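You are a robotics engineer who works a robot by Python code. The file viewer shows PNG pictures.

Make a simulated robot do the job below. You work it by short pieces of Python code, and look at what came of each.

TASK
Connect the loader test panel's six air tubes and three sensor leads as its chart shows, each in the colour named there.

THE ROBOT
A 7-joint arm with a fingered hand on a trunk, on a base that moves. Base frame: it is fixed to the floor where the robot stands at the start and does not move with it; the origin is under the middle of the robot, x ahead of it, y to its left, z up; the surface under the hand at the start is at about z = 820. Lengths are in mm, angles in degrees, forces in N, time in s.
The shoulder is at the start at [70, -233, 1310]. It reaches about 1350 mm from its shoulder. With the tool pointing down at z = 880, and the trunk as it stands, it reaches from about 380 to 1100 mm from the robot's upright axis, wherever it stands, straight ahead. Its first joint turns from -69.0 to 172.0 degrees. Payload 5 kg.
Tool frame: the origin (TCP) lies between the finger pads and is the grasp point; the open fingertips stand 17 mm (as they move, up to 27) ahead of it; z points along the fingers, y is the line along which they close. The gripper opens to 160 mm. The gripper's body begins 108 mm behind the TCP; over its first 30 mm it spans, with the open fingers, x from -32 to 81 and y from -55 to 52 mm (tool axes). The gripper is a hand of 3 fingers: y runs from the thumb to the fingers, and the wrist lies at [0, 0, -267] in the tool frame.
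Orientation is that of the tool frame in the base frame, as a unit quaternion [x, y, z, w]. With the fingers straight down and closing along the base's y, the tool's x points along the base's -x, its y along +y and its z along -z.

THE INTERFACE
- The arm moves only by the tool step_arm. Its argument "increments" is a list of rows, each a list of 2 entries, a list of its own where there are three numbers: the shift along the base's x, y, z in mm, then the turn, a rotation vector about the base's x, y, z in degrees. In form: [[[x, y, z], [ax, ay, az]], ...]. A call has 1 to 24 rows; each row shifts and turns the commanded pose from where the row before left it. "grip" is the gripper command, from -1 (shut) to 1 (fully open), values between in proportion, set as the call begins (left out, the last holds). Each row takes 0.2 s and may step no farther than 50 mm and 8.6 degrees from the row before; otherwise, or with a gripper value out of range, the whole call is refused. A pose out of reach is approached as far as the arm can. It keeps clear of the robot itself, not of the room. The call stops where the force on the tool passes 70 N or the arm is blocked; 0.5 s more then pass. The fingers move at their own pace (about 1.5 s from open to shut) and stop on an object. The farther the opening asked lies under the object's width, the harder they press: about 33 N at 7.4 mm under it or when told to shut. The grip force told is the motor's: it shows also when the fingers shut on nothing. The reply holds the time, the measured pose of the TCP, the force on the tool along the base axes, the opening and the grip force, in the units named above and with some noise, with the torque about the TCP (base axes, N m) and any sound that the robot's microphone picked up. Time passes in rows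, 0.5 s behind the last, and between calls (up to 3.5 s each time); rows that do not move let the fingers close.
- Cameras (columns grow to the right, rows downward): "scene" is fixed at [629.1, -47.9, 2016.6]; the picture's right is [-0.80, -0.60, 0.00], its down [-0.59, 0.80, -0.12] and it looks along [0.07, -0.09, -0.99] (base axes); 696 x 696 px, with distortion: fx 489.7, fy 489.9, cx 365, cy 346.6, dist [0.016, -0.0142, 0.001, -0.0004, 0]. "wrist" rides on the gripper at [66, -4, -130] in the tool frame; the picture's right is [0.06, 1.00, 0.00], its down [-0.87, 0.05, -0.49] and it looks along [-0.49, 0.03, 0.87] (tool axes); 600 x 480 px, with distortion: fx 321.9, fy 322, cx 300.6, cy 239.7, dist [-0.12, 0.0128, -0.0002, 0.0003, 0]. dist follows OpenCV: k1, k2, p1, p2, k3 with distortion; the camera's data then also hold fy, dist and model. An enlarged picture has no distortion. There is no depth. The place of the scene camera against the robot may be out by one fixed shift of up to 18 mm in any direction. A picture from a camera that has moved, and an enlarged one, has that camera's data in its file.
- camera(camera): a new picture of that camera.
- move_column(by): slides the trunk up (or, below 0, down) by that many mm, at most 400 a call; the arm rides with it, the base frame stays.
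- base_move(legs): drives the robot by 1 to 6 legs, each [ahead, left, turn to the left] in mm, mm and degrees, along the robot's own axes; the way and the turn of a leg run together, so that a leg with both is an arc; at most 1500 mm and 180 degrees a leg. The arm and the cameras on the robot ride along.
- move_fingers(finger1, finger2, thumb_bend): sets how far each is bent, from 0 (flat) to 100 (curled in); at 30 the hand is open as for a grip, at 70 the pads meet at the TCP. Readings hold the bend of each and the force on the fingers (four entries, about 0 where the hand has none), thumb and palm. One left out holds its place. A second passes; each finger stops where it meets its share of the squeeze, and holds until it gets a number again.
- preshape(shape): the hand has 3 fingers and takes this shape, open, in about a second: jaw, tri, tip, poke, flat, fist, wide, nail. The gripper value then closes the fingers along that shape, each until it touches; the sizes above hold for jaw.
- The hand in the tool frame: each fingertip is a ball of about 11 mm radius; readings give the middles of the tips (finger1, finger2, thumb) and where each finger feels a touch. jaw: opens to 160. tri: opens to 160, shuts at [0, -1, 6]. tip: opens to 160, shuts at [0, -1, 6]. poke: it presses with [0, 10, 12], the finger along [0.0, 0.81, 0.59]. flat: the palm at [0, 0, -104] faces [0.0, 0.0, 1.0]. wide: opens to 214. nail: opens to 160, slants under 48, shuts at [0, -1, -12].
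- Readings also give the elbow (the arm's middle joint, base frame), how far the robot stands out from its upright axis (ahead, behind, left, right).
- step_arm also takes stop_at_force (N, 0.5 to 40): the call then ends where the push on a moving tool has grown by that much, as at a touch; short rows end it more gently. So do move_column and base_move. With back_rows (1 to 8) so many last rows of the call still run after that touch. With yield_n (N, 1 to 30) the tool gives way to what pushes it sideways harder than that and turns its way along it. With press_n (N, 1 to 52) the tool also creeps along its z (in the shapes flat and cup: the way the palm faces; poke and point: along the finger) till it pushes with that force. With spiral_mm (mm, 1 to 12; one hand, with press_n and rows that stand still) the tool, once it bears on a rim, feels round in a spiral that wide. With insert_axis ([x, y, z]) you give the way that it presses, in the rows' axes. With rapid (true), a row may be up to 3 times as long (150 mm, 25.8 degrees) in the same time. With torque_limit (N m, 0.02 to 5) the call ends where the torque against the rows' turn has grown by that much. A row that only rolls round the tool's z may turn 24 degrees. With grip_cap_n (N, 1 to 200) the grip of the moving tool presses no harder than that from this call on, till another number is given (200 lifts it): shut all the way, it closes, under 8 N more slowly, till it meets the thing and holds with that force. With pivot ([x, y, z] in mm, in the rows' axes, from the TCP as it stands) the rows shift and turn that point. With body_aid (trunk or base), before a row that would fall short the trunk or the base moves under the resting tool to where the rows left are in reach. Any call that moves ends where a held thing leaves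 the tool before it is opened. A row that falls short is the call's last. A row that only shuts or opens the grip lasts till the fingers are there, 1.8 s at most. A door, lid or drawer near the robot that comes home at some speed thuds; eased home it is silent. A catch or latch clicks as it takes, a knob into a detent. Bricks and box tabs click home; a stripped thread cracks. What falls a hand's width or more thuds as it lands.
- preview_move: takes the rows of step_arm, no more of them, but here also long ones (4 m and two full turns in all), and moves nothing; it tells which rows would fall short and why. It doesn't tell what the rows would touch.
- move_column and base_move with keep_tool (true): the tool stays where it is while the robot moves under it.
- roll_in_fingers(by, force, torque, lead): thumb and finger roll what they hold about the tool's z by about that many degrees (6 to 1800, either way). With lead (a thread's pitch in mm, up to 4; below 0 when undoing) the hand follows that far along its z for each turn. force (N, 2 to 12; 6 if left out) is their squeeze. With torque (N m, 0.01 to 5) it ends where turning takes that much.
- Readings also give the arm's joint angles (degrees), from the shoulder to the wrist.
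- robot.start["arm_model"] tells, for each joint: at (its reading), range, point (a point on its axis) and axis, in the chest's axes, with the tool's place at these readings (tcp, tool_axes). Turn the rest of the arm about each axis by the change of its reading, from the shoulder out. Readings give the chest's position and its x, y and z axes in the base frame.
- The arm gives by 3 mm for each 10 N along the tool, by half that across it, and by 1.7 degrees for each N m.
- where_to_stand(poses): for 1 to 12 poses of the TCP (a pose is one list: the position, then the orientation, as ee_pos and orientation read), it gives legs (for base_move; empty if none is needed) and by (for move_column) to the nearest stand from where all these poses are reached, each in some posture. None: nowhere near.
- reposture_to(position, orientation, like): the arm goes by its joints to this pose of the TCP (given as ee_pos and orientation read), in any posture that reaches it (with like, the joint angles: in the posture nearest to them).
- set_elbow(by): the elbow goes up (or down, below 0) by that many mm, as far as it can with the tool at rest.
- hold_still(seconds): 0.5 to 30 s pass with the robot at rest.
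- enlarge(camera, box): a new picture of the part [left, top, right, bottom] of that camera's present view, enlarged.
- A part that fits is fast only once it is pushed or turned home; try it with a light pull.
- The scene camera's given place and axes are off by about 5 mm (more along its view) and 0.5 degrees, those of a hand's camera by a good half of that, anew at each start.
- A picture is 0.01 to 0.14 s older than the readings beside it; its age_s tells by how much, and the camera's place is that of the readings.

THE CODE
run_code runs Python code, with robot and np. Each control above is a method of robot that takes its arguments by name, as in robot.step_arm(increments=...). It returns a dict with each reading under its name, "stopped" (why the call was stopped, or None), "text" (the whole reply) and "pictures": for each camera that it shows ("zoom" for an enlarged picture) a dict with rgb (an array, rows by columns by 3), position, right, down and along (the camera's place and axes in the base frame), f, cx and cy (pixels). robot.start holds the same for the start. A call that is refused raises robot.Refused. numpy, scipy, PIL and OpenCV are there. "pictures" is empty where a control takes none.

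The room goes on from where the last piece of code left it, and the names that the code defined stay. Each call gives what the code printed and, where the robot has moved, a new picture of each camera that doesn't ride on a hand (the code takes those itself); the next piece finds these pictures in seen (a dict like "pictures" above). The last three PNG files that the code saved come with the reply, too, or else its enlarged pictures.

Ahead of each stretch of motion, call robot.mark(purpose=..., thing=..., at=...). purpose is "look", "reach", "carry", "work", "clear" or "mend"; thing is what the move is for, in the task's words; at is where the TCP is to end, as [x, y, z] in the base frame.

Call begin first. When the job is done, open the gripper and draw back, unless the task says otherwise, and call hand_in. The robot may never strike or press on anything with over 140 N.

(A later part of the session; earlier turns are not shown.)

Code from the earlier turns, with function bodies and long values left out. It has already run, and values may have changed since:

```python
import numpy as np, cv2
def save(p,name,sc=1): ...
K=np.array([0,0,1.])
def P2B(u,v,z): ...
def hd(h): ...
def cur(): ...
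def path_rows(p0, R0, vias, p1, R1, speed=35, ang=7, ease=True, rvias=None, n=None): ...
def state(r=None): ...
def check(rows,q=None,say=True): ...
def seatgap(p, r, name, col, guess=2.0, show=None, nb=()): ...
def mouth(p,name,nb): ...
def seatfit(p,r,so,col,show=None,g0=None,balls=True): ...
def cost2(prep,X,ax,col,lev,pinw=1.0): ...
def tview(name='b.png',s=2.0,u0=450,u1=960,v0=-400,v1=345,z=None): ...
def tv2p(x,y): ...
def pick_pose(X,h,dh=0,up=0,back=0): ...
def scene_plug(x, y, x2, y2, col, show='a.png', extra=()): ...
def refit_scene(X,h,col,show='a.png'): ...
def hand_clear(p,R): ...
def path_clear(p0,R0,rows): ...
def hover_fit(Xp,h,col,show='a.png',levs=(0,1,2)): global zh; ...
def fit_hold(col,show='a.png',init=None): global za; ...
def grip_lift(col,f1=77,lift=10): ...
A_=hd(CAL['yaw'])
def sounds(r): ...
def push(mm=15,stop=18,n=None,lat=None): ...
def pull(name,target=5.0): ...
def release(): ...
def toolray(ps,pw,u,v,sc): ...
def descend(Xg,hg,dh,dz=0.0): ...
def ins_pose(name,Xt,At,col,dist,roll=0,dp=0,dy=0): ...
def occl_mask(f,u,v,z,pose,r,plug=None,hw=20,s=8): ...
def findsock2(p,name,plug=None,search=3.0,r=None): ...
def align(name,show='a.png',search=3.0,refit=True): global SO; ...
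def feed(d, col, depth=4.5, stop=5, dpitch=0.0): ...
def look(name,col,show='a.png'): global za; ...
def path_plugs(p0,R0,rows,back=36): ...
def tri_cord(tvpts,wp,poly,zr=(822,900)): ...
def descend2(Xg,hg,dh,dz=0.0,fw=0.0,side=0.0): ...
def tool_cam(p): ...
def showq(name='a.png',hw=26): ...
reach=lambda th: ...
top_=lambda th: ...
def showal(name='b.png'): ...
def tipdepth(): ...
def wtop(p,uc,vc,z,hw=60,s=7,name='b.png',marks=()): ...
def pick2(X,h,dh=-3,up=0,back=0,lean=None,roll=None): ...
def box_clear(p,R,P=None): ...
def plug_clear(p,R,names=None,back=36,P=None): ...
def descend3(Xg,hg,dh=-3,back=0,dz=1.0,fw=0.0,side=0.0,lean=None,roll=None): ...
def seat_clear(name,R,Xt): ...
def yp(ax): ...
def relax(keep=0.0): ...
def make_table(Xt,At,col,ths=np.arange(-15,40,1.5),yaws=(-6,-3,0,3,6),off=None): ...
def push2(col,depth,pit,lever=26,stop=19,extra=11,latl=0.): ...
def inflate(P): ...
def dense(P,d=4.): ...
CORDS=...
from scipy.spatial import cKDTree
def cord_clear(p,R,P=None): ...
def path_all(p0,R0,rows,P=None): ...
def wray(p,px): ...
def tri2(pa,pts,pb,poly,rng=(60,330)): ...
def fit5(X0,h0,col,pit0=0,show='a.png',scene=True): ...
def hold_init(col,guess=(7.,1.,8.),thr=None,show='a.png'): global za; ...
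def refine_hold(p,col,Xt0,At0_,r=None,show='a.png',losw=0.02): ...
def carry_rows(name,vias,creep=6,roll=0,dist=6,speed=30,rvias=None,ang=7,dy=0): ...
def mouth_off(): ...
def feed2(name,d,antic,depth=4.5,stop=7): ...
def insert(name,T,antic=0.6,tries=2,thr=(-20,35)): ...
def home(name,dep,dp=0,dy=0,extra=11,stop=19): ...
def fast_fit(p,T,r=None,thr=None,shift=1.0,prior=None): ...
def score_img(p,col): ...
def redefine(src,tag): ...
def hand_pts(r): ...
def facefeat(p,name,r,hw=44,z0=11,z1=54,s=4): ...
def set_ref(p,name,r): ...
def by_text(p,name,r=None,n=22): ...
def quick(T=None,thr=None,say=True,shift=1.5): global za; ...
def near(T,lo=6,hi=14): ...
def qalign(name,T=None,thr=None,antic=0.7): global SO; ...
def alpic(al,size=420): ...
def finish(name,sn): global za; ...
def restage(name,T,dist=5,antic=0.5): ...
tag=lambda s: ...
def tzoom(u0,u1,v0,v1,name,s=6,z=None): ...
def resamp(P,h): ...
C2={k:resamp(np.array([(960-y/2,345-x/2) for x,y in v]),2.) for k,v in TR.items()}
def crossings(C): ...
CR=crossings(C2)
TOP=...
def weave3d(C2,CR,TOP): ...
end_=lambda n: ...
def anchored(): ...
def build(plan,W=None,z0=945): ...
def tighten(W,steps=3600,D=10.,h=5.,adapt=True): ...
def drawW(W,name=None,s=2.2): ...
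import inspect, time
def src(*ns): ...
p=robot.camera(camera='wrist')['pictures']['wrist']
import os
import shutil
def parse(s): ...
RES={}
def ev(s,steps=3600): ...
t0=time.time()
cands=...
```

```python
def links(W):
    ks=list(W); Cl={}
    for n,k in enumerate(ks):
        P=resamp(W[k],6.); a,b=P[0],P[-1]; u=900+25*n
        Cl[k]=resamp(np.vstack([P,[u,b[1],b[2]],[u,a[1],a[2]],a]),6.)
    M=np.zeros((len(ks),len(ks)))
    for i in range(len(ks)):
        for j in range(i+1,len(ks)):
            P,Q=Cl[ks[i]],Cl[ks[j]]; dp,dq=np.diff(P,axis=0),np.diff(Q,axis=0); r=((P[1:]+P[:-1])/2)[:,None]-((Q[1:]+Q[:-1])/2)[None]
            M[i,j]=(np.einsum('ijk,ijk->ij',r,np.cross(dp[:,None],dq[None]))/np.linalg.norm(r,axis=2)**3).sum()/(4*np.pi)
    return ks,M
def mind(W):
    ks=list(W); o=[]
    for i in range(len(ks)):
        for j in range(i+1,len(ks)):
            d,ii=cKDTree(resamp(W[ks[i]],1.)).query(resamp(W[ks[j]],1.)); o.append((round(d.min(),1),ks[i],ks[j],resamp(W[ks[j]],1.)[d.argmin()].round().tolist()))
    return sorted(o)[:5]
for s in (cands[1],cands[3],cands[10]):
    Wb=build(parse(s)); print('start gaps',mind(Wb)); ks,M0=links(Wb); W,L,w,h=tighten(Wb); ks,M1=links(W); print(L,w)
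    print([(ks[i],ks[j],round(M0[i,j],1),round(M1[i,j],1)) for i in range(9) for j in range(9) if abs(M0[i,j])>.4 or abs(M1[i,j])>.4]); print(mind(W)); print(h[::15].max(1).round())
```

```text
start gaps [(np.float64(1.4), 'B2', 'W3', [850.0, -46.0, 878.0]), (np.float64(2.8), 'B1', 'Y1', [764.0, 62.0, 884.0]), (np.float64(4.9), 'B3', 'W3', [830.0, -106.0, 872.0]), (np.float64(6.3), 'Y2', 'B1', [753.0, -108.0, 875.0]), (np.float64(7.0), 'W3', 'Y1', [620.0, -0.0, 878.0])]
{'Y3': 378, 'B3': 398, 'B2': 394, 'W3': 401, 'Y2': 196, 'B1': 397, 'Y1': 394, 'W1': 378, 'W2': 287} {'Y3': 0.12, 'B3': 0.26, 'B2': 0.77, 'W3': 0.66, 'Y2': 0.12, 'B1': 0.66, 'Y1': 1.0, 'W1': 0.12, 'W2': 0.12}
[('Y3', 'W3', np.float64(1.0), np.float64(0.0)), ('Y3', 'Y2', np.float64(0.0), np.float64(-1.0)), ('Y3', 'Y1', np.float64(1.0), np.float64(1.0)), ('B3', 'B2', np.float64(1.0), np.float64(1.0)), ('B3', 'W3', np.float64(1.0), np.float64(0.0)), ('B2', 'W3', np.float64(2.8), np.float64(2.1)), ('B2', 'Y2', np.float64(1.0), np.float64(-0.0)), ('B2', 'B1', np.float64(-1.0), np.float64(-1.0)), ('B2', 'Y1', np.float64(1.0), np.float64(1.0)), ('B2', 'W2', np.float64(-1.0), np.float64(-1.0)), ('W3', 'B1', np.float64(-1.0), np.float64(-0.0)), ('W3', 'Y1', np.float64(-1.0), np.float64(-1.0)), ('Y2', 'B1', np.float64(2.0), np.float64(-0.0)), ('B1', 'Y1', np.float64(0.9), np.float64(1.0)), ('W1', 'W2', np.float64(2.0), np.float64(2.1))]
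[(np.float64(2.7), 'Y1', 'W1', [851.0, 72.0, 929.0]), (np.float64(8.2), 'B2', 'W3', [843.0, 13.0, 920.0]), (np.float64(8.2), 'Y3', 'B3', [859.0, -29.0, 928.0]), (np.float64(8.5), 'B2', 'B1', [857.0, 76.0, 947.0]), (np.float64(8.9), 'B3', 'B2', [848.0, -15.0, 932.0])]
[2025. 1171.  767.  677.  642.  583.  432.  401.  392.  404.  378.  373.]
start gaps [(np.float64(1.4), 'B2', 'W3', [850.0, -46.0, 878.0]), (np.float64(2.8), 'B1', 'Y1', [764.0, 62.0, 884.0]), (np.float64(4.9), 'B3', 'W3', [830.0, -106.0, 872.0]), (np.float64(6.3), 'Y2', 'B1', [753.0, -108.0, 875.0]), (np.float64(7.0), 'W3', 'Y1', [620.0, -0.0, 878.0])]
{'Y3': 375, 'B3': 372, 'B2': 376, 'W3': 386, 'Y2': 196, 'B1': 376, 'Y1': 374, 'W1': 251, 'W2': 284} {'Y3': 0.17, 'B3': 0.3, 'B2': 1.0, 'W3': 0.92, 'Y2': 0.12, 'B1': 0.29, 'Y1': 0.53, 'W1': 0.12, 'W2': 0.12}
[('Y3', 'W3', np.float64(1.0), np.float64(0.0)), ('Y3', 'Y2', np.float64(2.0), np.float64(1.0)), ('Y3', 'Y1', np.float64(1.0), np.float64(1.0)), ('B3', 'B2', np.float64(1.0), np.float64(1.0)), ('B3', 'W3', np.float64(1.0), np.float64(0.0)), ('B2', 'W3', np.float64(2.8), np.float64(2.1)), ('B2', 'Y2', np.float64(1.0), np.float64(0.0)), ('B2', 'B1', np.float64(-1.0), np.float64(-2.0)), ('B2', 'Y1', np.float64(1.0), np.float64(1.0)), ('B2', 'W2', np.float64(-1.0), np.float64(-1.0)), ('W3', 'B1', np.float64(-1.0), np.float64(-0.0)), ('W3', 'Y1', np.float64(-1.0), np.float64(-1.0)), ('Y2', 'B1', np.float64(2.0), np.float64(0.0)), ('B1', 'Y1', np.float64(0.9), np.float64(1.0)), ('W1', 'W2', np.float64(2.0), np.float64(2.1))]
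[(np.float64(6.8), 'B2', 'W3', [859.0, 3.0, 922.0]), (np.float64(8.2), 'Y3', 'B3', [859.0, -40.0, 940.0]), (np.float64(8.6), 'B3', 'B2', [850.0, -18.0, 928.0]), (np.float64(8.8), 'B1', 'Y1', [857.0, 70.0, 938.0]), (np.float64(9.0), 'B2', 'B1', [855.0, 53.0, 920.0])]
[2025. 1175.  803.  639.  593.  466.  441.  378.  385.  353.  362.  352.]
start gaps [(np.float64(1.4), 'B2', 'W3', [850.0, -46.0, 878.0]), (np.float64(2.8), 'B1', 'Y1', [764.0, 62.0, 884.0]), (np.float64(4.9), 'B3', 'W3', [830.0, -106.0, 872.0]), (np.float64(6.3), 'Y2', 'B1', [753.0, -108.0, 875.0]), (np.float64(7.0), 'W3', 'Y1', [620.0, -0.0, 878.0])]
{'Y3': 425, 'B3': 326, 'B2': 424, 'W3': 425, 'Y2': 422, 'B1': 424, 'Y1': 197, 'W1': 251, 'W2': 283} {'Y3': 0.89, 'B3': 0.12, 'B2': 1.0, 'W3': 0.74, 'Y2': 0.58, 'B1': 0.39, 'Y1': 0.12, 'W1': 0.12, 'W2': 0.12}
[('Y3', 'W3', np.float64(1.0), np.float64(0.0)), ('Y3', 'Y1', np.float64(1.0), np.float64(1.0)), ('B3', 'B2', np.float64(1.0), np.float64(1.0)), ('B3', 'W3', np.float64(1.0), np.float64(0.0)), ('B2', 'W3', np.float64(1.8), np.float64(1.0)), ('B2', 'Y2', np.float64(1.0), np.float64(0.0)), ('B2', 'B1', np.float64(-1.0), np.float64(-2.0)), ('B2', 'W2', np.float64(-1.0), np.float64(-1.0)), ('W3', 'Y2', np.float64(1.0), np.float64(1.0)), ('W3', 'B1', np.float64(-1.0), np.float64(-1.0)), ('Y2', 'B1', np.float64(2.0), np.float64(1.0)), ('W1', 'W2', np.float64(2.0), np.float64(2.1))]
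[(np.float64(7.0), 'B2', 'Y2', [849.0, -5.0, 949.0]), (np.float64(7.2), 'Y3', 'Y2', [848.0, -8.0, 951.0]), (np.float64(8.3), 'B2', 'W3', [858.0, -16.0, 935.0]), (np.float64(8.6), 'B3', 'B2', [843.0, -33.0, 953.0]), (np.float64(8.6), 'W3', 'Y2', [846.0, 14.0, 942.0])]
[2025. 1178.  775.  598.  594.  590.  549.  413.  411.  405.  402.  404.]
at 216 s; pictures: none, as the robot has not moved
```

```python
redefine('''
def anchored():
    W={k:v.copy() for k,v in W0.items()}; sh=np.array([-12,12,0.])
    for k in W: W[k]+=sh
    for k in ('Y2','B1','B2','W3','W2'):
        P=W[k]; e=lambda a,b:a+(a-b)*np.array([1,1,0])/np.linalg.norm((a-b)[:2])*22; W[k]=np.vstack([e(P[0],P[3]),P,e(P[-1],P[-4])])
    y=W['Y3']; i=np.argmax(y[:,0]<836); j=len(y)-np.argmax(y[::-1,0]<830); W['Y3']=np.vstack([end_('GS'),[845,-76,1010],y[i:j],end_('X3')])
    b=W['B3']; i=np.argmax(b[:,0]<845); j=np.argmax(b[:,1]<-135); W['B3']=np.vstack([end_('3A'),b[i:j],[838,-134,930],[840,-134,1160],[861,-164,1160],end_('UP')])
    w=W['W1']; W['W1']=np.vstack([end_('2B'),w[np.argmax(w[:,0]<845):]])
    P=W['B2']; P[:,0]=np.where(P[:,0]>838,838+(P[:,0]-838)*.45,P[:,0])
    return W
def build(plan,W=None,z0=945):
    W={k:v.copy() for k,v in (W or anchored()).items()}
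    for n,(k,e,s) in enumerate(plan):
        P=W[k] if e else W[k][::-1]; a=P[-1]; z=z0+14*n; t=end_(s); pts=[[a[0],a[1],z]]
        if a[0]>770: pts.append([765,a[1],z])
        pts+=[[765,t[1],z],[860,t[1],z],t]; P=np.vstack([P,pts]); W[k]=P if e else P[::-1]
    return W
def tighten(W,steps=5000,D=9.,h=4.,adapt=True,wmin=.1):
    ks=list(W); C=[resamp(W[k],h) for k in ks]; Vv=[np.zeros_like(c) for c in C]; w=np.ones(len(ks)); hist=[]
    for it in range(steps//20):
        Ls=np.array([np.linalg.norm(np.diff(c,axis=0),axis=1).sum() for c in C]); hist.append(Ls)
        if adapt and it>steps//20*.4: w=np.clip(w*np.exp(np.clip((Ls-np.sort(Ls)[-3:].mean())/900,-.05,.05)),wmin,1.); w/=w.max()
        for n in range(len(C)):
            both=np.c_[C[n],Vv[n]]; s=np.r_[0,np.cumsum(np.linalg.norm(np.diff(C[n],axis=0),axis=1))]; q=np.linspace(0,s[-1],int(s[-1]/h)+2); both=np.stack([np.interp(q,s,both[:,k]) for k in range(6)],1); C[n],Vv[n]=both[:,:3],both[:,3:]
        ln=[len(c) for c in C]; X=np.vstack(C); Vl=np.vstack(Vv); cid=np.repeat(np.arange(len(C)),ln); en=np.cumsum(ln); fx=np.r_[en-1,en-ln]; m=(cid[1:]==cid[:-1])*1.; T_=w[cid[:-1]]; N=len(X); dt=.4; cnt=np.array(ln)-1
        for k in range(20):
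            if k%4==0:
                pr=cKDTree(X).query_pairs(D+3.5,output_type='ndarray'); pr=pr[(cid[pr[:,0]]!=cid[pr[:,1]])|(np.abs(pr[:,0]-pr[:,1])>6)]; i,j=pr.T
            e=np.diff(X,axis=0); l=np.sqrt((e*e).sum(1))+1e-6; lm=(np.bincount(cid[:-1],l*m,len(C))/cnt)[cid[:-1]]
            f=e*(m*np.maximum(T_+1.2*(l-lm),0)/l)[:,None]; F=np.zeros((N,3)); F[:-1]+=f; F[1:]-=f
            d=X[i]-X[j]; l=np.sqrt((d*d).sum(1))+1e-6; g=d*(np.maximum(D-l,0)*1.0/l)[:,None]
            for c in range(3): F[:,c]+=np.bincount(i,g[:,c],N)-np.bincount(j,g[:,c],N)
            F[:,0]-=2*np.maximum(X[:,0]-862,0); Vl=Vl*.97+F*dt; Vl[fx]=0; sp=np.sqrt((Vl*Vl).sum(1))*dt; Vl*=np.minimum(1,.5/(sp+1e-9))[:,None]; X=X+Vl*dt
        C=np.split(X,en[:-1]); Vv=np.split(Vl,en[:-1])
    return dict(zip(ks,C)),dict(zip(ks,(np.mean(hist[-8:],0)+30).round().astype(int).tolist())),dict(zip(ks,w.round(2).tolist())),np.array(hist)
''','rope2')
t0=time.time()
for s in (cands[0],cands[1],cands[3],cands[10]):
    Wb=build(parse(s)); print('start gaps',[(float(a),b,c,d) for a,b,c,d in mind(Wb)]); ks,M0=links(Wb); W,L,w,h=tighten(Wb); ks,M1=links(W); print(L,w)
    print('changed',[(ks[i],ks[j],round(float(M0[i,j]),1),round(float(M1[i,j]),1)) for i in range(9) for j in range(9) if abs(M0[i,j]-M1[i,j])>.5]); print(mind(W)[0]); print(h[::15].max(1).round(),time.time()-t0)
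```

```text
start gaps [(0.9, 'B1', 'W1', [665.0, 154.0, 880.0]), (4.9, 'B3', 'W3', [831.0, -106.0, 872.0]), (6.3, 'Y2', 'B1', [753.0, -107.0, 875.0]), (7.0, 'W3', 'Y1', [616.0, -0.0, 878.0]), (8.1, 'Y3', 'B2', [810.0, -92.0, 882.0])]
{'Y3': 515, 'B3': 462, 'B2': 516, 'W3': 508, 'Y2': 516, 'B1': 517, 'Y1': 497, 'W1': 314, 'W2': 287} {'Y3': 0.19, 'B3': 0.1, 'B2': 0.54, 'W3': 0.12, 'Y2': 1.0, 'B1': 0.84, 'Y1': 0.1, 'W1': 0.1, 'W2': 0.1}
changed []
(np.float64(8.2), 'Y2', 'B1', [838.0, -33.0, 911.0])
[2080. 1274.  879.  696.  645.  615.  602.  591.  557.  548.  522.  522.  503.  500.  497.  492.  489.] 6.323345422744751
start gaps [(0.9, 'B1', 'W1', [665.0, 154.0, 880.0]), (4.9, 'B3', 'W3', [831.0, -106.0, 872.0]), (6.3, 'Y2', 'B1', [752.0, -108.0, 874.0]), (7.0, 'W3', 'Y1', [616.0, -0.0, 878.0]), (8.1, 'Y3', 'B2', [810.0, -92.0, 882.0])]
{'Y3': 511, 'B3': 426, 'B2': 514, 'W3': 485, 'Y2': 513, 'B1': 514, 'Y1': 454, 'W1': 359, 'W2': 282} {'Y3': 0.26, 'B3': 0.1, 'B2': 0.42, 'W3': 0.1, 'Y2': 0.93, 'B1': 1.0, 'Y1': 0.1, 'W1': 0.1, 'W2': 0.1}
changed []
(np.float64(8.2), 'B2', 'Y2', [848.0, -38.0, 927.0])
[2110. 1312.  940.  738.  683.  622.  605.  590.  550.  534.  515.  512.  503.  491.  488.  485.  484.] 13.793580055236816
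start gaps [(0.9, 'B1', 'W1', [665.0, 154.0, 880.0]), (4.9, 'B3', 'W3', [831.0, -106.0, 872.0]), (6.3, 'Y2', 'B1', [752.0, -108.0, 874.0]), (7.0, 'W3', 'Y1', [616.0, -0.0, 878.0]), (8.1, 'Y3', 'B2', [810.0, -92.0, 882.0])]
{'Y3': 517, 'B3': 465, 'B2': 502, 'W3': 489, 'Y2': 513, 'B1': 521, 'Y1': 433, 'W1': 363, 'W2': 284} {'Y3': 0.34, 'B3': 0.1, 'B2': 0.34, 'W3': 0.15, 'Y2': 1.0, 'B1': 1.0, 'Y1': 0.1, 'W1': 0.1, 'W2': 0.1}
changed []
(np.float64(8.2), 'Y2', 'B1', [844.0, -51.0, 934.0])
[2110. 1312.  929.  721.  655.  628.  611.  599.  549.  535.  511.  522.  506.  502.  494.  492.  492.] 19.482107162475586
start gaps [(0.9, 'B1', 'W1', [665.0, 154.0, 880.0]), (4.9, 'B3', 'W3', [831.0, -106.0, 873.0]), (6.3, 'Y2', 'B1', [753.0, -107.0, 875.0]), (7.0, 'W3', 'Y1', [616.0, -0.0, 878.0]), (8.1, 'Y3', 'B2', [810.0, -92.0, 882.0])]
{'Y3': 500, 'B3': 373, 'B2': 520, 'W3': 524, 'Y2': 515, 'B1': 522, 'Y1': 518, 'W1': 454, 'W2': 281} {'Y3': 0.1, 'B3': 0.1, 'B2': 0.29, 'W3': 0.13, 'Y2': 0.12, 'B1': 0.73, 'Y1': 1.0, 'W1': 0.1, 'W2': 0.1}
changed []
(np.float64(8.3), 'B1', 'Y1', [849.0, -16.0, 931.0])
[2110. 1311.  940.  686.  611.  586.  587.  585.  563.  540.  538.  502.  514.  503.  494.  495.  494.] 26.832491874694824
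at 216 s; pictures: none, as the robot has not moved
```

```python
import itertools, random, pickle, multiprocessing as mp
redefine('''
def anchored(cut={}):
    W={k:v.copy() for k,v in W0.items()}; sh=np.array([-12,12,0.]); W.pop('W2')
    for k in W: W[k]+=sh
    for k in ('Y2','B1','B2','W3'):
        P=W[k]; e=lambda a,b,l=22:a+(a-b)*np.array([1,1,0])/np.linalg.norm((a-b)[:2])*l; W[k]=np.vstack([e(P[0],P[3]),P,e(P[-1],P[-4],6)])
    y=W['Y3']; i=np.argmax(y[:,0]<836); j=len(y)-np.argmax(y[::-1,0]<830); W['Y3']=np.vstack([end_('GS'),[850,-76,1160],[845,-80,1160],[845,-80,930],y[i:j],end_('X3')])
    b=W['B3']; i=np.argmax(b[:,0]<845); j=np.argmax(b[:,1]<-135); W['B3']=np.vstack([end_('3A'),b[i:j],[838,-134,930],[840,-134,1160],[861,-164,1160],end_('UP')])
    w=W['W1']; W['W1']=np.vstack([end_('2B'),w[np.argmax(w[:,0]<845):]])
    P=W['B2']; P[:,0]=np.where(P[:,0]>838,838+(P[:,0]-838)*.45,P[:,0])
    for (k,e),uv in cut.items():
        P=W[k]; i=np.linalg.norm(P[:,:2]+[12,-12]-uv,axis=1).argmin(); W[k]=P[:i+1] if e else P[i:]
    return W
def build(plan,W=None,z0=935,dz=12):
    W={k:v.copy() for k,v in (W or anchored()).items()}
    for n,(k,e,s) in enumerate(plan):
        P=W[k] if e else W[k][::-1]; a=P[-1]; z=z0+dz*n; t=end_(s); pts=[[a[0],a[1],z]]; uu=800.
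        if a[0]>uu: pts.append([uu,a[1],z])
        pts+=[[uu,t[1],z],[860,t[1],z],t]; P=np.vstack([P,pts]); W[k]=P if e else P[::-1]
    return W
def lk(P,Q):
    P=np.vstack([P,P[:1]]); Q=np.vstack([Q,Q[:1]]); M=Rot.from_rotvec([.013,.021,.017]).as_matrix(); P=P@M; Q=Q@M
    d=np.diff(P,axis=0)[:,None]; e=np.diff(Q,axis=0)[None]; w=Q[None,:-1]-P[:-1,None]; cr=lambda x,y:x[...,1]*y[...,2]-x[...,2]*y[...,1]
    den=cr(d,e); ok=np.abs(den)>1e-9; den=np.where(ok,den,1); s=cr(w,e)/den; t=cr(w,d)/den; m=ok&(s>=0)&(s<1)&(t>=0)&(t<1); m[-1,-1]=False
    return float((np.sign(den)*np.sign(w[...,0]+t*e[...,0]-s*d[...,0]))[m].sum()/2)
def chord_d(P,Q):
    s=np.linspace(0,1,15)[:,None]; return np.linalg.norm((P[0]+(P[-1]-P[0])*s)[:,None]-(Q[0]+(Q[-1]-Q[0])*s)[None],axis=2).min()
def proxy(plan,Wa,cache,say=False):
    ks=list(Wa); c=0; Wb=None; out=[]
    for i in range(len(ks)):
        for j in range(i+1,len(ks)):
            key=(ks[i],ks[j],tuple(p for p in plan if p[0] in (ks[i],ks[j])))
            if key not in cache:
                Wb=Wb or build(plan,Wa); cache[key]=(lk(Wb[ks[i]],Wb[ks[j]]),chord_d(Wb[ks[i]],Wb[ks[j]]))
            l,d=cache[key]; n=np.floor(abs(l)+.01); c+=n*30+(n>0)*d+10*max(n-1,0)
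            if n: out.append((ks[i],ks[j],l,round(d)))
    if say: print(out)
    return c
PAIRS={'Y':(('X1','SS'),('X2','LS')),'B':(('1A','OPEN'),('2A','IN'))}
def mkplan(g):
    ys,bs,ws,ends,order=g; m={'Y1':PAIRS['Y'][ys],'Y2':PAIRS['Y'][1-ys],'B1':PAIRS['B'][bs],'B2':PAIRS['B'][1-bs],'W3':(('3B','DOWN'),('1B','SHUT'))[ws]}; it=[]
    for k,e in zip(m,ends): it+=[(k,e,m[k][0]),(k,1-e,m[k][1])]
    it.append(('W1',1,'OUT')); return [it[i] for i in order]
BEFORE={'LS':['X2'],'DOWN':['X1','X2'],'SS':['1A','1B','2A'],'IN':['1A','1B'],'OUT':['1A','1B'],'OPEN':['2A','3B','1B'],'SHUT':['2A','3B']}
def viol(plan):
    pos={s:n for n,(k,e,s) in enumerate(plan)}; v=sum(pos[u]<pos[l] for u,ls in BEFORE.items() if u in pos for l in ls if l in pos)
    pe={(k,e):n for n,(k,e,s) in enumerate(plan)}
    return v+2*(pe[('Y1',0)]>pos['2A'])+('1B' in pos and pe[('Y1',1)]>pos['1B'])
pstr=lambda plan:' '.join(f"{k}{'ab'[e]}>{s}" for k,e,s in plan)
def anneal(Wa,cache,g,n=1500,wv=25,T0=40):
    f=lambda g:(lambda p:proxy(p,Wa,cache)+wv*viol(p))(mkplan(g)); c=f(g); best=(c,g)
    for it in range(n):
        ys,bs,ws,ends,order=g; ends=list(ends); order=list(order)
        if random.random()<.25:
            i=random.randrange(5); ends[i]^=1
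            if random.random()<.5: a,b=order.index(2*i),order.index(2*i+1); order[a],order[b]=order[b],order[a]
        else: order.insert(random.randrange(11),order.pop(random.randrange(11)))
        g2=(ys,bs,ws,tuple(ends),tuple(order)); c2=f(g2)
        if c2<c or random.random()<np.exp((c-c2)/(T0*(1-it/n)+2)): g,c=g2,c2
        if c<best[0]: best=(c,g)
    return best
''','rope3')
Wa=anchored(); cache={}; t0=time.time(); print(mind(Wa)); OUTS=[]
for ys,bs,ws in itertools.product((0,1),repeat=3):
    for rep_ in range(3):
        o=list(range(11)); random.shuffle(o); c,g=anneal(Wa,cache,(ys,bs,ws,(0,)*5,tuple(o))); OUTS.append((c,g))
    c,g=min(OUTS[-3:]); print(round(c),viol(mkplan(g)),pstr(mkplan(g))); proxy(mkplan(g),Wa,cache,True)
print(time.time()-t0)
```

```text
[(np.float64(4.9), 'B3', 'W3', [831.0, -106.0, 873.0]), (np.float64(6.3), 'Y2', 'B1', [753.0, -108.0, 875.0]), (np.float64(7.0), 'W3', 'Y1', [616.0, -0.0, 878.0]), (np.float64(8.1), 'Y3', 'B2', [810.0, -92.0, 882.0]), (np.float64(8.3), 'B2', 'Y2', [760.0, -70.0, 882.0])]
870 1 B1b>1A B2a>IN Y2b>X2 Y1a>SS W1b>OUT W3b>3B B2b>2A Y1b>X1 W3a>DOWN B1a>OPEN Y2a>LS
[('Y3', 'W3', -1.5, 8), ('Y3', 'Y1', 1.0, 65), ('B3', 'B2', -1.0, 96), ('B3', 'W3', -1.0, 31), ('W3', 'B1', 1.0, 160), ('Y2', 'B1', -2.0, 265)]
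859 2 Y2b>X2 B2b>2A Y1b>X1 Y2a>LS W3b>1B B1a>1A W3a>SHUT B2a>IN B1b>OPEN W1b>OUT Y1a>SS
[('Y3', 'W3', -1.0, 56), ('Y3', 'Y1', 1.0, 65), ('B3', 'B2', -1.0, 96), ('B3', 'W3', -2.0, 97), ('Y2', 'B1', -2.0, 265)]
915 1 B2a>1A Y1a>SS W3b>3B Y2b>X2 B1a>2A B2b>OPEN Y2a>LS B1b>IN Y1b>X1 W1b>OUT W3a>DOWN
[('Y3', 'W3', -1.5, 8), ('Y3', 'Y1', 1.0, 65), ('B3', 'B2', -1.0, 128), ('B3', 'W3', -1.0, 31), ('W3', 'B1', 1.0, 144), ('Y2', 'B1', -2.0, 294)]
920 2 B2a>1A Y2b>X2 W3b>1B B1b>IN W1b>OUT Y1a>SS B1a>2A B2b>OPEN W3a>SHUT Y2a>LS Y1b>X1
[('Y3', 'W3', -1.0, 56), ('Y3', 'Y1', 1.0, 65), ('B3', 'B2', -1.0, 128), ('B3', 'W3', -2.0, 97), ('Y2', 'B1', -2.0, 294)]
440 1 Y1a>X2 Y1b>LS W3b>3B Y2b>X1 B2b>2A W3a>DOWN Y2a>SS B1a>1A B2a>IN B1b>OPEN W1b>OUT
[('Y3', 'W3', -1.5, 8), ('B3', 'B2', -1.0, 96), ('B3', 'W3', -1.0, 31), ('W3', 'B1', 1.0, 160)]
404 1 Y1a>X2 Y1b>LS W3b>1B B2b>2A Y2a>SS B1a>1A W3a>SHUT B2a>IN W1b>OUT B1b>OPEN Y2b>X1
[('Y3', 'W3', -1.0, 56), ('B3', 'B2', -1.0, 96), ('B3', 'W3', -2.0, 97)]
456 1 Y1b>X2 Y1a>LS B2a>1A Y2b>X1 Y2a>SS B1b>2A W3b>3B B2b>OPEN B1a>IN W1b>OUT W3a>DOWN
[('Y3', 'W3', -1.5, 8), ('B3', 'B2', -1.0, 128), ('B3', 'W3', -1.0, 31), ('W3', 'B1', 1.0, 144)]
436 1 Y1a>X2 B2a>1A Y1b>LS W3b>1B Y2a>SS B1a>IN B1b>2A Y2b>X1 B2b>OPEN W1b>OUT W3a>SHUT
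[('Y3', 'W3', -1.0, 56), ('B3', 'B2', -1.0, 128), ('B3', 'W3', -2.0, 97)]
39.09975600242615
at 216 s; pictures: none, as the robot has not moved
```

```python
cv2.setNumThreads(1)
def evp(plan,Wa,steps=3600):
    Wb=build(plan,Wa); W,L,w,h=tighten(Wb,steps=steps); ks=list(W)
    bad=sum(abs(lk(Wb[a],Wb[b])-lk(W[a],W[b]))>.7 for a,b in itertools.combinations(ks,2))
    return max(L.values()),sum(L.values()),L,bad
t0=time.time(); CAND={}
for bs,ws in itertools.product((0,1),repeat=2):
    for rep_ in range(8):
        o=list(range(11)); random.shuffle(o); c,g=anneal(Wa,cache,(1,bs,ws,tuple(random.randrange(2) for _ in range(5)),tuple(o)),n=1500,wv=45); CAND[g]=c
print(time.time()-t0)
for g,c in sorted(CAND.items(),key=lambda x:x[1]): print(round(c),viol(mkplan(g)),pstr(mkplan(g)))
```

```text
22.218751907348633
413 0 Y1b>X2 W3b>1B Y1a>LS B2b>2A W3a>SHUT B1b>1A Y2a>SS B2a>IN W1b>OUT Y2b>X1 B1a>OPEN
413 0 Y1a>X2 Y1b>LS Y2b>X1 B1b>1A B2b>2A W3b>1B Y2a>SS W3a>SHUT B1a>OPEN B2a>IN W1b>OUT
413 0 Y1b>X2 Y1a>LS W3b>1B B2b>2A W3a>SHUT B1a>1A Y2a>SS B2a>IN B1b>OPEN Y2b>X1 W1b>OUT
413 0 Y1b>X2 Y1a>LS W3b>1B B2b>2A B1b>1A Y2a>SS W3a>SHUT B2a>IN B1a>OPEN W1b>OUT Y2b>X1
413 0 Y1a>X2 Y1b>LS B2b>2A W3b>1B B1a>OPEN B1b>1A Y2a>SS W3a>SHUT B2a>IN Y2b>X1 W1b>OUT
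413 0 Y1b>X2 Y1a>LS B2b>2A B1b>1A W3a>SHUT W3b>1B Y2a>SS B2a>IN W1b>OUT B1a>OPEN Y2b>X1
413 0 Y2b>X1 Y1b>X2 Y1a>LS W3b>1B B1b>1A B2b>2A W3a>SHUT B1a>OPEN Y2a>SS B2a>IN W1b>OUT
449 0 Y1b>X2 W3b>1B Y1a>LS B1a>1A B2a>2A Y2b>X1 B2b>IN Y2a>SS W3a>SHUT W1b>OUT B1b>OPEN
449 0 B1b>1A Y2b>X1 Y1b>X2 Y1a>LS B2b>2A W3a>DOWN Y2a>SS B2a>IN W3b>3B W1b>OUT B1a>OPEN
449 0 Y1a>X2 B1b>1A B2a>IN Y1b>LS Y2b>X1 W1b>OUT W3b>3B B2b>2A B1a>OPEN W3a>DOWN Y2a>SS
449 0 Y1a>X2 Y1b>LS B1b>1A B2a>IN Y2b>X1 W3b>3B B2b>2A B1a>OPEN W3a>DOWN Y2a>SS W1b>OUT
449 0 B1b>1A B2a>IN Y2b>X1 W3b>3B Y1a>X2 Y1b>LS B2b>2A B1a>OPEN Y2a>SS W1b>OUT W3a>DOWN
449 0 Y1b>X2 Y1a>LS B1b>1A B2a>IN W3b>3B Y2b>X1 W1b>OUT B2b>2A W3a>DOWN Y2a>SS B1a>OPEN
449 0 Y2b>X1 Y1b>X2 Y1a>LS B2b>2A W3a>DOWN B1b>1A Y2a>SS B2a>IN W1b>OUT W3b>3B B1a>OPEN
449 0 B1a>1A Y1a>X2 Y1b>LS B2a>IN W3b>3B Y2b>X1 B2b>2A W1b>OUT Y2a>SS B1b>OPEN W3a>DOWN
449 0 B1a>1A Y1b>X2 B2a>IN Y1a>LS Y2b>X1 W1b>OUT W3b>3B B2b>2A W3a>DOWN Y2a>SS B1b>OPEN
456 1 Y1a>X2 B2a>1A Y1b>LS W3b>1B Y2a>SS B1b>2A Y2b>X1 B2b>OPEN W3a>SHUT B1a>IN W1b>OUT
456 1 Y1b>X2 B2a>1A Y1a>LS Y2b>X1 W3b>1B Y2a>SS B1b>2A B2b>OPEN B1a>IN W3a>SHUT W1b>OUT
456 1 B2a>1A Y1b>X2 W3b>1B Y2a>SS Y1a>LS B1a>IN W1b>OUT B1b>2A Y2b>X1 B2b>OPEN W3a>SHUT
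456 1 B2a>1A Y1b>X2 W3b>1B Y2a>SS Y1a>LS Y2b>X1 B1a>IN B1b>2A B2b>OPEN W1b>OUT W3a>SHUT
456 1 B2a>1A Y2b>X1 Y1b>X2 W3b>1B Y2a>SS Y1a>LS B1a>IN W1b>OUT B1b>2A B2b>OPEN W3a>SHUT
456 1 Y1b>X2 Y1a>LS B2a>1A Y2b>X1 W3b>1B Y2a>SS B1b>2A B2b>OPEN W3a>SHUT B1a>IN W1b>OUT
456 1 Y1b>X2 Y1a>LS B2a>1A W3b>1B Y2a>SS B1a>IN Y2b>X1 B1b>2A B2b>OPEN W3a>SHUT W1b>OUT
456 1 B2a>1A Y1a>X2 Y1b>LS Y2b>X1 W3b>1B Y2a>SS B1b>2A B1a>IN W1b>OUT B2b>OPEN W3a>SHUT
476 1 Y1b>X2 Y1a>LS B2a>1A Y2a>SS B1b>2A W3b>3B Y2b>X1 B1a>IN B2b>OPEN W1b>OUT W3a>DOWN
476 1 B2a>1A Y2b>X1 Y1a>X2 Y1b>LS Y2a>SS B1a>IN B1b>2A W3b>3B B2b>OPEN W1b>OUT W3a>DOWN
476 1 B2a>1A Y1b>X2 Y1a>LS Y2a>SS B1b>2A B1a>IN Y2b>X1 W3b>3B B2b>OPEN W1b>OUT W3a>DOWN
476 1 Y1b>X2 B2a>1A Y2a>SS B1a>IN Y1a>LS Y2b>X1 B1b>2A W3b>3B B2b>OPEN W3a>DOWN W1b>OUT
476 1 B2a>1A Y1a>X2 Y1b>LS Y2a>SS B1a>IN Y2b>X1 W1b>OUT B1b>2A W3b>3B B2b>OPEN W3a>DOWN
476 1 B2a>1A Y1b>X2 Y1a>LS Y2a>SS W3b>3B B1a>IN Y2b>X1 B1b>2A W1b>OUT B2b>OPEN W3a>DOWN
476 1 B2a>1A W3b>3B Y2b>X1 Y1b>X2 Y2a>SS B1a>IN Y1a>LS B1b>2A B2b>OPEN W1b>OUT W3a>DOWN
552 1 W3b>3B Y2b>X1 Y1b>X2 B2b>1A Y2a>SS Y1a>LS B1b>2A W3a>DOWN B2a>OPEN B1a>IN W1b>OUT
at 216 s; pictures: none, as the robot has not moved
```

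```python
EV={}
def evs(strs,Wa,budget=100,steps=3600):
    t0=time.time()
    for s in strs:
        if time.time()-t0>budget: print('budget'); break
        if s not in EV: EV[s]=evp(parse(s),Wa,steps)
        m,sm,L,bad=EV[s]; print(m,sm,'bad' if bad else '',s,'|',' '.join(f'{k}:{v}' for k,v in L.items()))
evs([pstr(mkplan(g)) for g,c in sorted(CAND.items(),key=lambda x:x[1])],Wa,budget=150)
```

```text
527 3916 bad Y1b>X2 W3b>1B Y1a>LS B2b>2A W3a>SHUT B1b>1A Y2a>SS B2a>IN W1b>OUT Y2b>X1 B1a>OPEN | Y3:521 B3:393 B2:525 W3:515 Y2:512 B1:527 Y1:507 W1:416
525 3880 bad Y1a>X2 Y1b>LS Y2b>X1 B1b>1A B2b>2A W3b>1B Y2a>SS W3a>SHUT B1a>OPEN B2a>IN W1b>OUT | Y3:514 B3:373 B2:525 W3:509 Y2:519 B1:511 Y1:508 W1:421
542 3947 bad Y1b>X2 Y1a>LS W3b>1B B2b>2A W3a>SHUT B1a>1A Y2a>SS B2a>IN B1b>OPEN Y2b>X1 W1b>OUT | Y3:542 B3:360 B2:541 W3:529 Y2:525 B1:539 Y1:515 W1:396
529 3919 bad Y1b>X2 Y1a>LS W3b>1B B2b>2A B1b>1A Y2a>SS W3a>SHUT B2a>IN B1a>OPEN W1b>OUT Y2b>X1 | Y3:528 B3:393 B2:529 W3:508 Y2:516 B1:520 Y1:509 W1:416
538 3901 bad Y1a>X2 Y1b>LS B2b>2A W3b>1B B1a>OPEN B1b>1A Y2a>SS W3a>SHUT B2a>IN Y2b>X1 W1b>OUT | Y3:538 B3:398 B2:521 W3:515 Y2:491 B1:528 Y1:501 W1:409
529 3918 bad Y1b>X2 Y1a>LS B2b>2A B1b>1A W3a>SHUT W3b>1B Y2a>SS B2a>IN W1b>OUT B1a>OPEN Y2b>X1 | Y3:525 B3:395 B2:529 W3:513 Y2:511 B1:518 Y1:510 W1:417
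529 3882 bad Y2b>X1 Y1b>X2 Y1a>LS W3b>1B B1b>1A B2b>2A W3a>SHUT B1a>OPEN Y2a>SS B2a>IN W1b>OUT | Y3:511 B3:360 B2:526 W3:513 Y2:526 B1:529 Y1:506 W1:411
544 3915 bad Y1b>X2 W3b>1B Y1a>LS B1a>1A B2a>2A Y2b>X1 B2b>IN Y2a>SS W3a>SHUT W1b>OUT B1b>OPEN | Y3:533 B3:355 B2:539 W3:530 Y2:491 B1:544 Y1:518 W1:405
529 3925 bad B1b>1A Y2b>X1 Y1b>X2 Y1a>LS B2b>2A W3a>DOWN Y2a>SS B2a>IN W3b>3B W1b>OUT B1a>OPEN | Y3:529 B3:379 B2:527 W3:524 Y2:514 B1:528 Y1:520 W1:404
534 3880 bad Y1a>X2 B1b>1A B2a>IN Y1b>LS Y2b>X1 W1b>OUT W3b>3B B2b>2A B1a>OPEN W3a>DOWN Y2a>SS | Y3:506 B3:382 B2:522 W3:504 Y2:511 B1:534 Y1:498 W1:423
535 3881 bad Y1a>X2 Y1b>LS B1b>1A B2a>IN Y2b>X1 W3b>3B B2b>2A B1a>OPEN W3a>DOWN Y2a>SS W1b>OUT | Y3:509 B3:380 B2:522 W3:505 Y2:510 B1:535 Y1:498 W1:422
534 3800 bad B1b>1A B2a>IN Y2b>X1 W3b>3B Y1a>X2 Y1b>LS B2b>2A B1a>OPEN Y2a>SS W1b>OUT W3a>DOWN | Y3:491 B3:347 B2:520 W3:518 Y2:465 B1:534 Y1:504 W1:421
542 3884 bad Y1b>X2 Y1a>LS B1b>1A B2a>IN W3b>3B Y2b>X1 W1b>OUT B2b>2A W3a>DOWN Y2a>SS B1a>OPEN | Y3:501 B3:375 B2:527 W3:517 Y2:499 B1:542 Y1:505 W1:418
530 3925 bad Y2b>X1 Y1b>X2 Y1a>LS B2b>2A W3a>DOWN B1b>1A Y2a>SS B2a>IN W1b>OUT W3b>3B B1a>OPEN | Y3:530 B3:378 B2:528 W3:525 Y2:513 B1:527 Y1:520 W1:404
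541 3880 bad B1a>1A Y1a>X2 Y1b>LS B2a>IN W3b>3B Y2b>X1 B2b>2A W1b>OUT Y2a>SS B1b>OPEN W3a>DOWN | Y3:523 B3:394 B2:528 W3:483 Y2:479 B1:541 Y1:505 W1:427
535 3894 bad B1a>1A Y1b>X2 B2a>IN Y1a>LS Y2b>X1 W1b>OUT W3b>3B B2b>2A W3a>DOWN Y2a>SS B1b>OPEN | Y3:527 B3:384 B2:532 W3:485 Y2:490 B1:535 Y1:521 W1:420
538 3874 bad Y1a>X2 B2a>1A Y1b>LS W3b>1B Y2a>SS B1b>2A Y2b>X1 B2b>OPEN W3a>SHUT B1a>IN W1b>OUT | Y3:463 B3:331 B2:527 W3:538 Y2:535 B1:533 Y1:531 W1:416
539 3888 bad Y1b>X2 B2a>1A Y1a>LS Y2b>X1 W3b>1B Y2a>SS B1b>2A B2b>OPEN B1a>IN W3a>SHUT W1b>OUT | Y3:464 B3:330 B2:531 W3:539 Y2:527 B1:538 Y1:532 W1:427
559 3920  B2a>1A Y1b>X2 W3b>1B Y2a>SS Y1a>LS B1a>IN W1b>OUT B1b>2A Y2b>X1 B2b>OPEN W3a>SHUT | Y3:479 B3:328 B2:495 W3:559 Y2:553 B1:553 Y1:542 W1:411
559 3916 bad B2a>1A Y1b>X2 W3b>1B Y2a>SS Y1a>LS Y2b>X1 B1a>IN B1b>2A B2b>OPEN W1b>OUT W3a>SHUT | Y3:455 B3:320 B2:531 W3:559 Y2:547 B1:548 Y1:545 W1:411
548 3860 bad B2a>1A Y2b>X1 Y1b>X2 W3b>1B Y2a>SS Y1a>LS B1a>IN W1b>OUT B1b>2A B2b>OPEN W3a>SHUT | Y3:485 B3:327 B2:536 W3:504 Y2:502 B1:543 Y1:548 W1:415
540 3892 bad Y1b>X2 Y1a>LS B2a>1A Y2b>X1 W3b>1B Y2a>SS B1b>2A B2b>OPEN W3a>SHUT B1a>IN W1b>OUT | Y3:463 B3:330 B2:535 W3:540 Y2:526 B1:538 Y1:532 W1:428
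556 3920 bad Y1b>X2 Y1a>LS B2a>1A W3b>1B Y2a>SS B1a>IN Y2b>X1 B1b>2A B2b>OPEN W3a>SHUT W1b>OUT | Y3:461 B3:323 B2:529 W3:556 Y2:544 B1:551 Y1:544 W1:412
536 3861 bad B2a>1A Y1a>X2 Y1b>LS Y2b>X1 W3b>1B Y2a>SS B1b>2A B1a>IN W1b>OUT B2b>OPEN W3a>SHUT | Y3:448 B3:339 B2:536 W3:532 Y2:522 B1:531 Y1:530 W1:423
539 3808 bad Y1b>X2 Y1a>LS B2a>1A Y2a>SS B1b>2A W3b>3B Y2b>X1 B1a>IN B2b>OPEN W1b>OUT W3a>DOWN | Y3:452 B3:319 B2:539 W3:484 Y2:527 B1:530 Y1:529 W1:428
542 3817 bad B2a>1A Y2b>X1 Y1a>X2 Y1b>LS Y2a>SS B1a>IN B1b>2A W3b>3B B2b>OPEN W1b>OUT W3a>DOWN | Y3:444 B3:333 B2:542 W3:482 Y2:538 B1:531 Y1:524 W1:423
538 3832 bad B2a>1A Y1b>X2 Y1a>LS Y2a>SS B1b>2A B1a>IN Y2b>X1 W3b>3B B2b>OPEN W1b>OUT W3a>DOWN | Y3:457 B3:329 B2:538 W3:487 Y2:531 B1:535 Y1:526 W1:429
552 3839 bad Y1b>X2 B2a>1A Y2a>SS B1a>IN Y1a>LS Y2b>X1 B1b>2A W3b>3B B2b>OPEN W3a>DOWN W1b>OUT | Y3:447 B3:327 B2:543 W3:473 Y2:552 B1:539 Y1:534 W1:424
542 3852 bad B2a>1A Y1a>X2 Y1b>LS Y2a>SS B1a>IN Y2b>X1 W1b>OUT B1b>2A W3b>3B B2b>OPEN W3a>DOWN | Y3:479 B3:341 B2:537 W3:471 Y2:542 B1:530 Y1:526 W1:426
549 3816 bad B2a>1A Y1b>X2 Y1a>LS Y2a>SS W3b>3B B1a>IN Y2b>X1 B1b>2A W1b>OUT B2b>OPEN W3a>DOWN | Y3:449 B3:322 B2:540 W3:462 Y2:549 B1:535 Y1:535 W1:424
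547 3751  B2a>1A W3b>3B Y2b>X1 Y1b>X2 Y2a>SS B1a>IN Y1a>LS B1b>2A B2b>OPEN W1b>OUT W3a>DOWN | Y3:491 B3:298 B2:547 W3:400 Y2:524 B1:536 Y1:530 W1:425
534 3921 bad W3b>3B Y2b>X1 Y1b>X2 B2b>1A Y2a>SS Y1a>LS B1b>2A W3a>DOWN B2a>OPEN B1a>IN W1b>OUT | Y3:505 B3:352 B2:534 W3:517 Y2:528 B1:534 Y1:527 W1:424
at 216 s; pictures: none, as the robot has not moved
```

```python
def evp(plan,Wa,steps=3600):
    plan=[p for p in plan if p[0] in Wa]; Wb=build(plan,Wa); W,L,w,h=tighten(Wb,steps=steps)
    return max(L.values()),sum(L.values()),L,0
def drop(W,*ks): return {k:v for k,v in W.items() if k not in ks}
P1='Y2b>X1 B1b>1A B2b>2A W3b>1B Y2a>SS W3a>SHUT B1a>OPEN B2a>IN W1b>OUT'
P2='W3b>3B Y2b>X1 B2a>1A B1b>2A Y2a>SS W3a>DOWN B1a>IN B2b>OPEN W1b>OUT'
P3='W3b>3B Y2b>X1 B1b>1A B2b>2A Y2a>SS W3a>DOWN B2a>IN B1a>OPEN W1b>OUT'
P4='Y1a>X1 Y1b>SS W3b>3B Y2b>X2 Y2a>LS B2a>1A B1b>2A W3a>DOWN B1a>IN B2b>OPEN W1b>OUT'
t0=time.time()
for nme,Wx,ps in (('no Y1',drop(Wa,'Y1'),(P1,P2,P3)),('no Y1, B2b cut',drop(anchored({('B2',1):(790,-115)}),'Y1'),(P1,P2,P3)),('no Y1,B2',drop(Wa,'Y1','B2'),(P1,P2,P3)),('no Y1,B1',drop(Wa,'Y1','B1'),(P1,P2,P3)),('no Y2',drop(Wa,'Y2'),(P4,)),('no B1',drop(Wa,'B1'),(P4,)),('no B2',drop(Wa,'B2'),(P4,))):
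    for s in ps:
        m,sm,L,_=evp(parse(s),Wx); print(nme,m,s[:36],'|',' '.join(f'{k}:{v}' for k,v in L.items()))
print(time.time()-t0)
```

```text
no Y1 480 Y2b>X1 B1b>1A B2b>2A W3b>1B Y2a>SS W | Y3:480 B3:426 B2:480 W3:464 Y2:474 B1:447 W1:230
no Y1 474 W3b>3B Y2b>X1 B2a>1A B1b>2A Y2a>SS W | Y3:449 B3:452 B2:447 W3:440 Y2:474 B1:460 W1:229
no Y1 510 W3b>3B Y2b>X1 B1b>1A B2b>2A Y2a>SS W | Y3:510 B3:414 B2:499 W3:506 Y2:504 B1:462 W1:228
no Y1, B2b cut 466 Y2b>X1 B1b>1A B2b>2A W3b>1B Y2a>SS W | Y3:465 B3:376 B2:463 W3:466 Y2:465 B1:382 W1:230
no Y1, B2b cut 459 W3b>3B Y2b>X1 B2a>1A B1b>2A Y2a>SS W | Y3:457 B3:390 B2:452 W3:459 Y2:452 B1:449 W1:233
no Y1, B2b cut 494 W3b>3B Y2b>X1 B1b>1A B2b>2A Y2a>SS W | Y3:470 B3:365 B2:494 W3:476 Y2:483 B1:458 W1:230
no Y1,B2 410 Y2b>X1 B1b>1A B2b>2A W3b>1B Y2a>SS W | Y3:407 B3:400 W3:393 Y2:410 B1:381 W1:227
no Y1,B2 436 W3b>3B Y2b>X1 B2a>1A B1b>2A Y2a>SS W | Y3:388 B3:366 W3:436 Y2:412 B1:423 W1:230
no Y1,B2 414 W3b>3B Y2b>X1 B1b>1A B2b>2A Y2a>SS W | Y3:405 B3:336 W3:414 Y2:382 B1:408 W1:227
no Y1,B1 468 Y2b>X1 B1b>1A B2b>2A W3b>1B Y2a>SS W | Y3:468 B3:393 B2:468 W3:460 Y2:463 W1:228
no Y1,B1 432 W3b>3B Y2b>X1 B2a>1A B1b>2A Y2a>SS W | Y3:432 B3:426 B2:428 W3:405 Y2:418 W1:224
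no Y1,B1 490 W3b>3B Y2b>X1 B1b>1A B2b>2A Y2a>SS W | Y3:490 B3:393 B2:462 W3:471 Y2:480 W1:227
no Y2 446 Y1a>X1 Y1b>SS W3b>3B Y2b>X2 Y2a>LS B | Y3:440 B3:446 B2:436 W3:420 B1:418 Y1:434 W1:327
no B1 474 Y1a>X1 Y1b>SS W3b>3B Y2b>X2 Y2a>LS B | Y3:460 B3:423 B2:474 W3:451 Y2:461 Y1:345 W1:224
no B2 506 Y1a>X1 Y1b>SS W3b>3B Y2b>X2 Y2a>LS B | Y3:361 B3:341 W3:451 Y2:506 B1:503 Y1:469 W1:308
62.886478424072266
at 216 s; pictures: none, as the robot has not moved
```

```python
Wn=drop(anchored({('B1',1):(697,5)}),'Y1','W1')
def mk2(g):
    bs,ws,ends,order=g; m={'Y2':PAIRS['Y'][0],'B1':PAIRS['B'][bs],'B2':PAIRS['B'][1-bs],'W3':(('3B','DOWN'),('1B','SHUT'))[ws]}; it=[]
    for k,e in zip(m,ends): it+=[(k,e,m[k][0]),(k,1-e,m[k][1])]
    return [it[i] for i in order]
def viol2(plan):
    pos={s:n for n,(k,e,s) in enumerate(plan)}; return sum(pos[u]<pos[l] for u,ls in BEFORE.items() if u in pos for l in ls if l in pos)
EV2={}
def job(s): return s,evp(parse(s),Wn,3000)
def batch(strs):
    strs=[s for s in dict.fromkeys(strs) if s not in EV2]
    try:
        ctx=mp.get_context('fork'); q=ctx.Queue()
        def wk(ss):
            for s in ss: q.put(job(s))
        ps=[ctx.Process(target=wk,args=(strs[i::2],)) for i in range(2)]
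        for p in ps: p.start()
        for _ in strs: s,r=q.get(timeout=60); EV2[s]=r
        for p in ps: p.join()
    except Exception as e:
        print('serial',repr(e))
        for s in strs:
            if s not in EV2: EV2[s]=job(s)[1]
t0=time.time(); cache2={}; pool=[]
for bs,ws in itertools.product((0,1),repeat=2):
    for ends in itertools.product((0,1),repeat=4):
        best=[]
        for rep_ in range(60):
            lo=[0,2,4,6]; up=[1,3,5,7]; random.shuffle(lo); random.shuffle(up); g=(bs,ws,ends,tuple(lo+up)); p=mk2(g); best.append((proxy(p,Wn,cache2),g))
        pool.append(min(best))
pool.sort(); print(time.time()-t0,[round(c) for c,g in pool]); G={pstr(mk2(g)):g for c,g in pool}
batch(list(G)[:48]); print(time.time()-t0)
for s,r in sorted(EV2.items(),key=lambda x:x[1][0])[:16]: print(r[0],r[1],s,round(proxy(parse(s),Wn,cache2)),'|',' '.join(f'{k}:{v}' for k,v in r[2].items()))
```

```text
2.521759510040283 [379, 411, 413, 415, 415, 431, 440, 447, 448, 449, 451, 457, 467, 473, 476, 485, 485, 491, 493, 510, 510, 521, 524, 527, 542, 543, 548, 548, 557, 559, 578, 584, 584, 584, 584, 584, 595, 609, 609, 620, 620, 625, 625, 645, 656, 662, 662, 676, 676, 685, 690, 692, 693, 693, 713, 713, 718, 718, 729, 729, 730, 732, 754, 794]
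78.16459059715271
430 2553 W3a>3B B2a>1A Y2b>X1 B1a>2A B1b>IN Y2a>SS W3b>DOWN B2b>OPEN 584 | Y3:425 B3:426 B2:422 W3:428 Y2:430 B1:422
431 2513 Y2a>X1 B1a>2A B2a>1A W3b>3B Y2b>SS B2b>OPEN W3a>DOWN B1b>IN 676 | Y3:413 B3:431 B2:421 W3:414 Y2:418 B1:416
432 2493 B1a>2A B2a>1A W3b>3B Y2b>X1 B2b>OPEN B1b>IN Y2a>SS W3a>DOWN 542 | Y3:417 B3:432 B2:410 W3:405 Y2:418 B1:411
434 2526 B2a>2A B1a>1A Y2b>X1 W3a>1B B1b>OPEN W3b>SHUT B2b>IN Y2a>SS 413 | Y3:426 B3:421 B2:433 W3:434 Y2:423 B1:389
434 2531 B1a>2A B2a>1A Y2b>X1 W3b>1B B1b>IN B2b>OPEN W3a>SHUT Y2a>SS 559 | Y3:423 B3:415 B2:418 W3:421 Y2:420 B1:434
438 2599 B1b>2A B2a>1A W3b>1B Y2b>X1 B2b>OPEN Y2a>SS B1a>IN W3a>SHUT 411 | Y3:438 B3:421 B2:434 W3:435 Y2:435 B1:436
438 2504 W3a>1B B2a>1A B1a>2A Y2b>X1 B1b>IN W3b>SHUT B2b>OPEN Y2a>SS 521 | Y3:422 B3:362 B2:438 W3:426 Y2:429 B1:427
439 2521 B1b>2A W3a>1B B2a>1A Y2b>X1 Y2a>SS W3b>SHUT B1a>IN B2b>OPEN 448 | Y3:430 B3:349 B2:435 W3:435 Y2:433 B1:439
444 2566 B2a>2A W3a>1B B1b>1A Y2b>X1 W3b>SHUT B2b>IN B1a>OPEN Y2a>SS 476 | Y3:436 B3:413 B2:433 W3:444 Y2:436 B1:404
446 2638 B1b>1A B2a>2A Y2b>X1 W3b>1B B2b>IN Y2a>SS B1a>OPEN W3a>SHUT 415 | Y3:440 B3:425 B2:444 W3:439 Y2:444 B1:446
448 2633 B2a>2A Y2b>X1 W3b>1B B1a>1A B2b>IN W3a>SHUT Y2a>SS B1b>OPEN 510 | Y3:444 B3:425 B2:438 W3:437 Y2:441 B1:448
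450 2612 B1b>2A W3a>3B B2a>1A Y2b>X1 Y2a>SS B1a>IN W3b>DOWN B2b>OPEN 473 | Y3:439 B3:450 B2:433 W3:427 Y2:437 B1:426
450 2598 Y2b>X1 B2b>1A B1a>2A W3a>1B B1b>IN B2a>OPEN Y2a>SS W3b>SHUT 557 | Y3:438 B3:368 B2:450 W3:445 Y2:447 B1:450
450 2588 B1a>1A Y2a>X1 B2a>2A W3b>3B B1b>OPEN Y2b>SS B2b>IN W3a>DOWN 584 | Y3:432 B3:450 B2:421 W3:416 Y2:430 B1:439
452 2622 B1a>1A W3a>3B Y2a>X1 B2a>2A Y2b>SS W3b>DOWN B1b>OPEN B2b>IN 625 | Y3:438 B3:434 B2:452 W3:449 Y2:431 B1:418
453 2542 Y2a>X1 B1a>1A B2a>2A W3a>1B Y2b>SS W3b>SHUT B1b>OPEN B2b>IN 548 | Y3:431 B3:429 B2:435 W3:453 Y2:437 B1:357
at 216 s; pictures: none, as the robot has not moved
```

```python
Xp,h=scene_plug(421,213,377,133,'y')
p1,R1=pick2(Xp,h,dh=-3,up=26,back=0,lean=12,roll=-3)
p0,R0=cur()
CORDS['UP']=dense([P2B(876,-164,1024),P2B(855,-160,1000),P2B(840,-145,940),P2B(830,-120,890)])
vias=[p0-A_*12+K*14,p0-A_*32+K*45,P2B(838,-60,1088),P2B(835,70,1050),P2B(850,135,930)]
rows=path_rows(p0,R0,vias,p1,R1,speed=42)
path_all(p0,R0,rows); check(rows)
pg,Rg=pick2(Xp,h,dh=-3,up=1,lean=12,roll=-3); print('at pick',box_clear(pg,Rg),plug_clear(pg,Rg),hand_clear(pg,Rg))
```

```text
plug [870.41 144.47 826.63] heading rel 29.2
0 [ 879. -167. 1054.] box (20.0, 'f1tip') wall 146 tab 210 {'UP': (12.9, 'thtip')} {'UP': (17, 'thtip')}
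1 [ 860. -161. 1083.] box (40.2, 'f1tip') wall 144 tab 238 {} {}
2 [ 851. -122. 1086.] box (51.0, 'f1tip') wall 176 tab 242 {} {}
3 [ 843.  -84. 1088.] box (60.8, 'f1tip') wall 210 tab 244 {} {}
4 [ 836.  -45. 1087.] box (69.1, 'f1tip') wall 243 tab 243 {} {}
5 [ 833.   -6. 1081.] box (71.2, 'thtip') wall 277 tab 237 {} {}
6 [ 833.   32. 1069.] box (70.5, 'thtip') wall 288 tab 225 {} {}
7 [ 835.   67. 1052.] box (67.3, 'thtip') wall 255 tab 208 {} {}
8 [ 837.   95. 1024.] box (63.7, 'thtip') wall 231 tab 181 {} {}
9 [840. 116. 990.] box (62.5, 'thtip') wall 212 tab 147 {} {}
10 [845. 130. 954.] box (57.2, 'thtip') wall 200 tab 111 {} {}
11 [854. 136. 916.] box (44.4, 'thtip') wall 195 tab 73 {} {}
12 [866. 139. 878.] box (30.3, 'thd') wall 195 tab 36 {'2B': (12.2, 'thm')} {}
13 [871. 139. 864.] box (24.0, 'thd') wall 196 tab 21 {'2B': (-3.3, 'thm')} {}
sim: rows 14 margin 26 clear 97 ok True end [  3.  98. -93.  94.  42. -23.  67.] elbow [ 647.  -56. 1535.]
at pick (29.8, 'f2d') {'2B': (11.2, 'thm')} {'box': np.float64(23.0), 'wall': np.float64(195.9), 'tab': np.float64(-4.3)}
at 216 s; pictures: a.png
```

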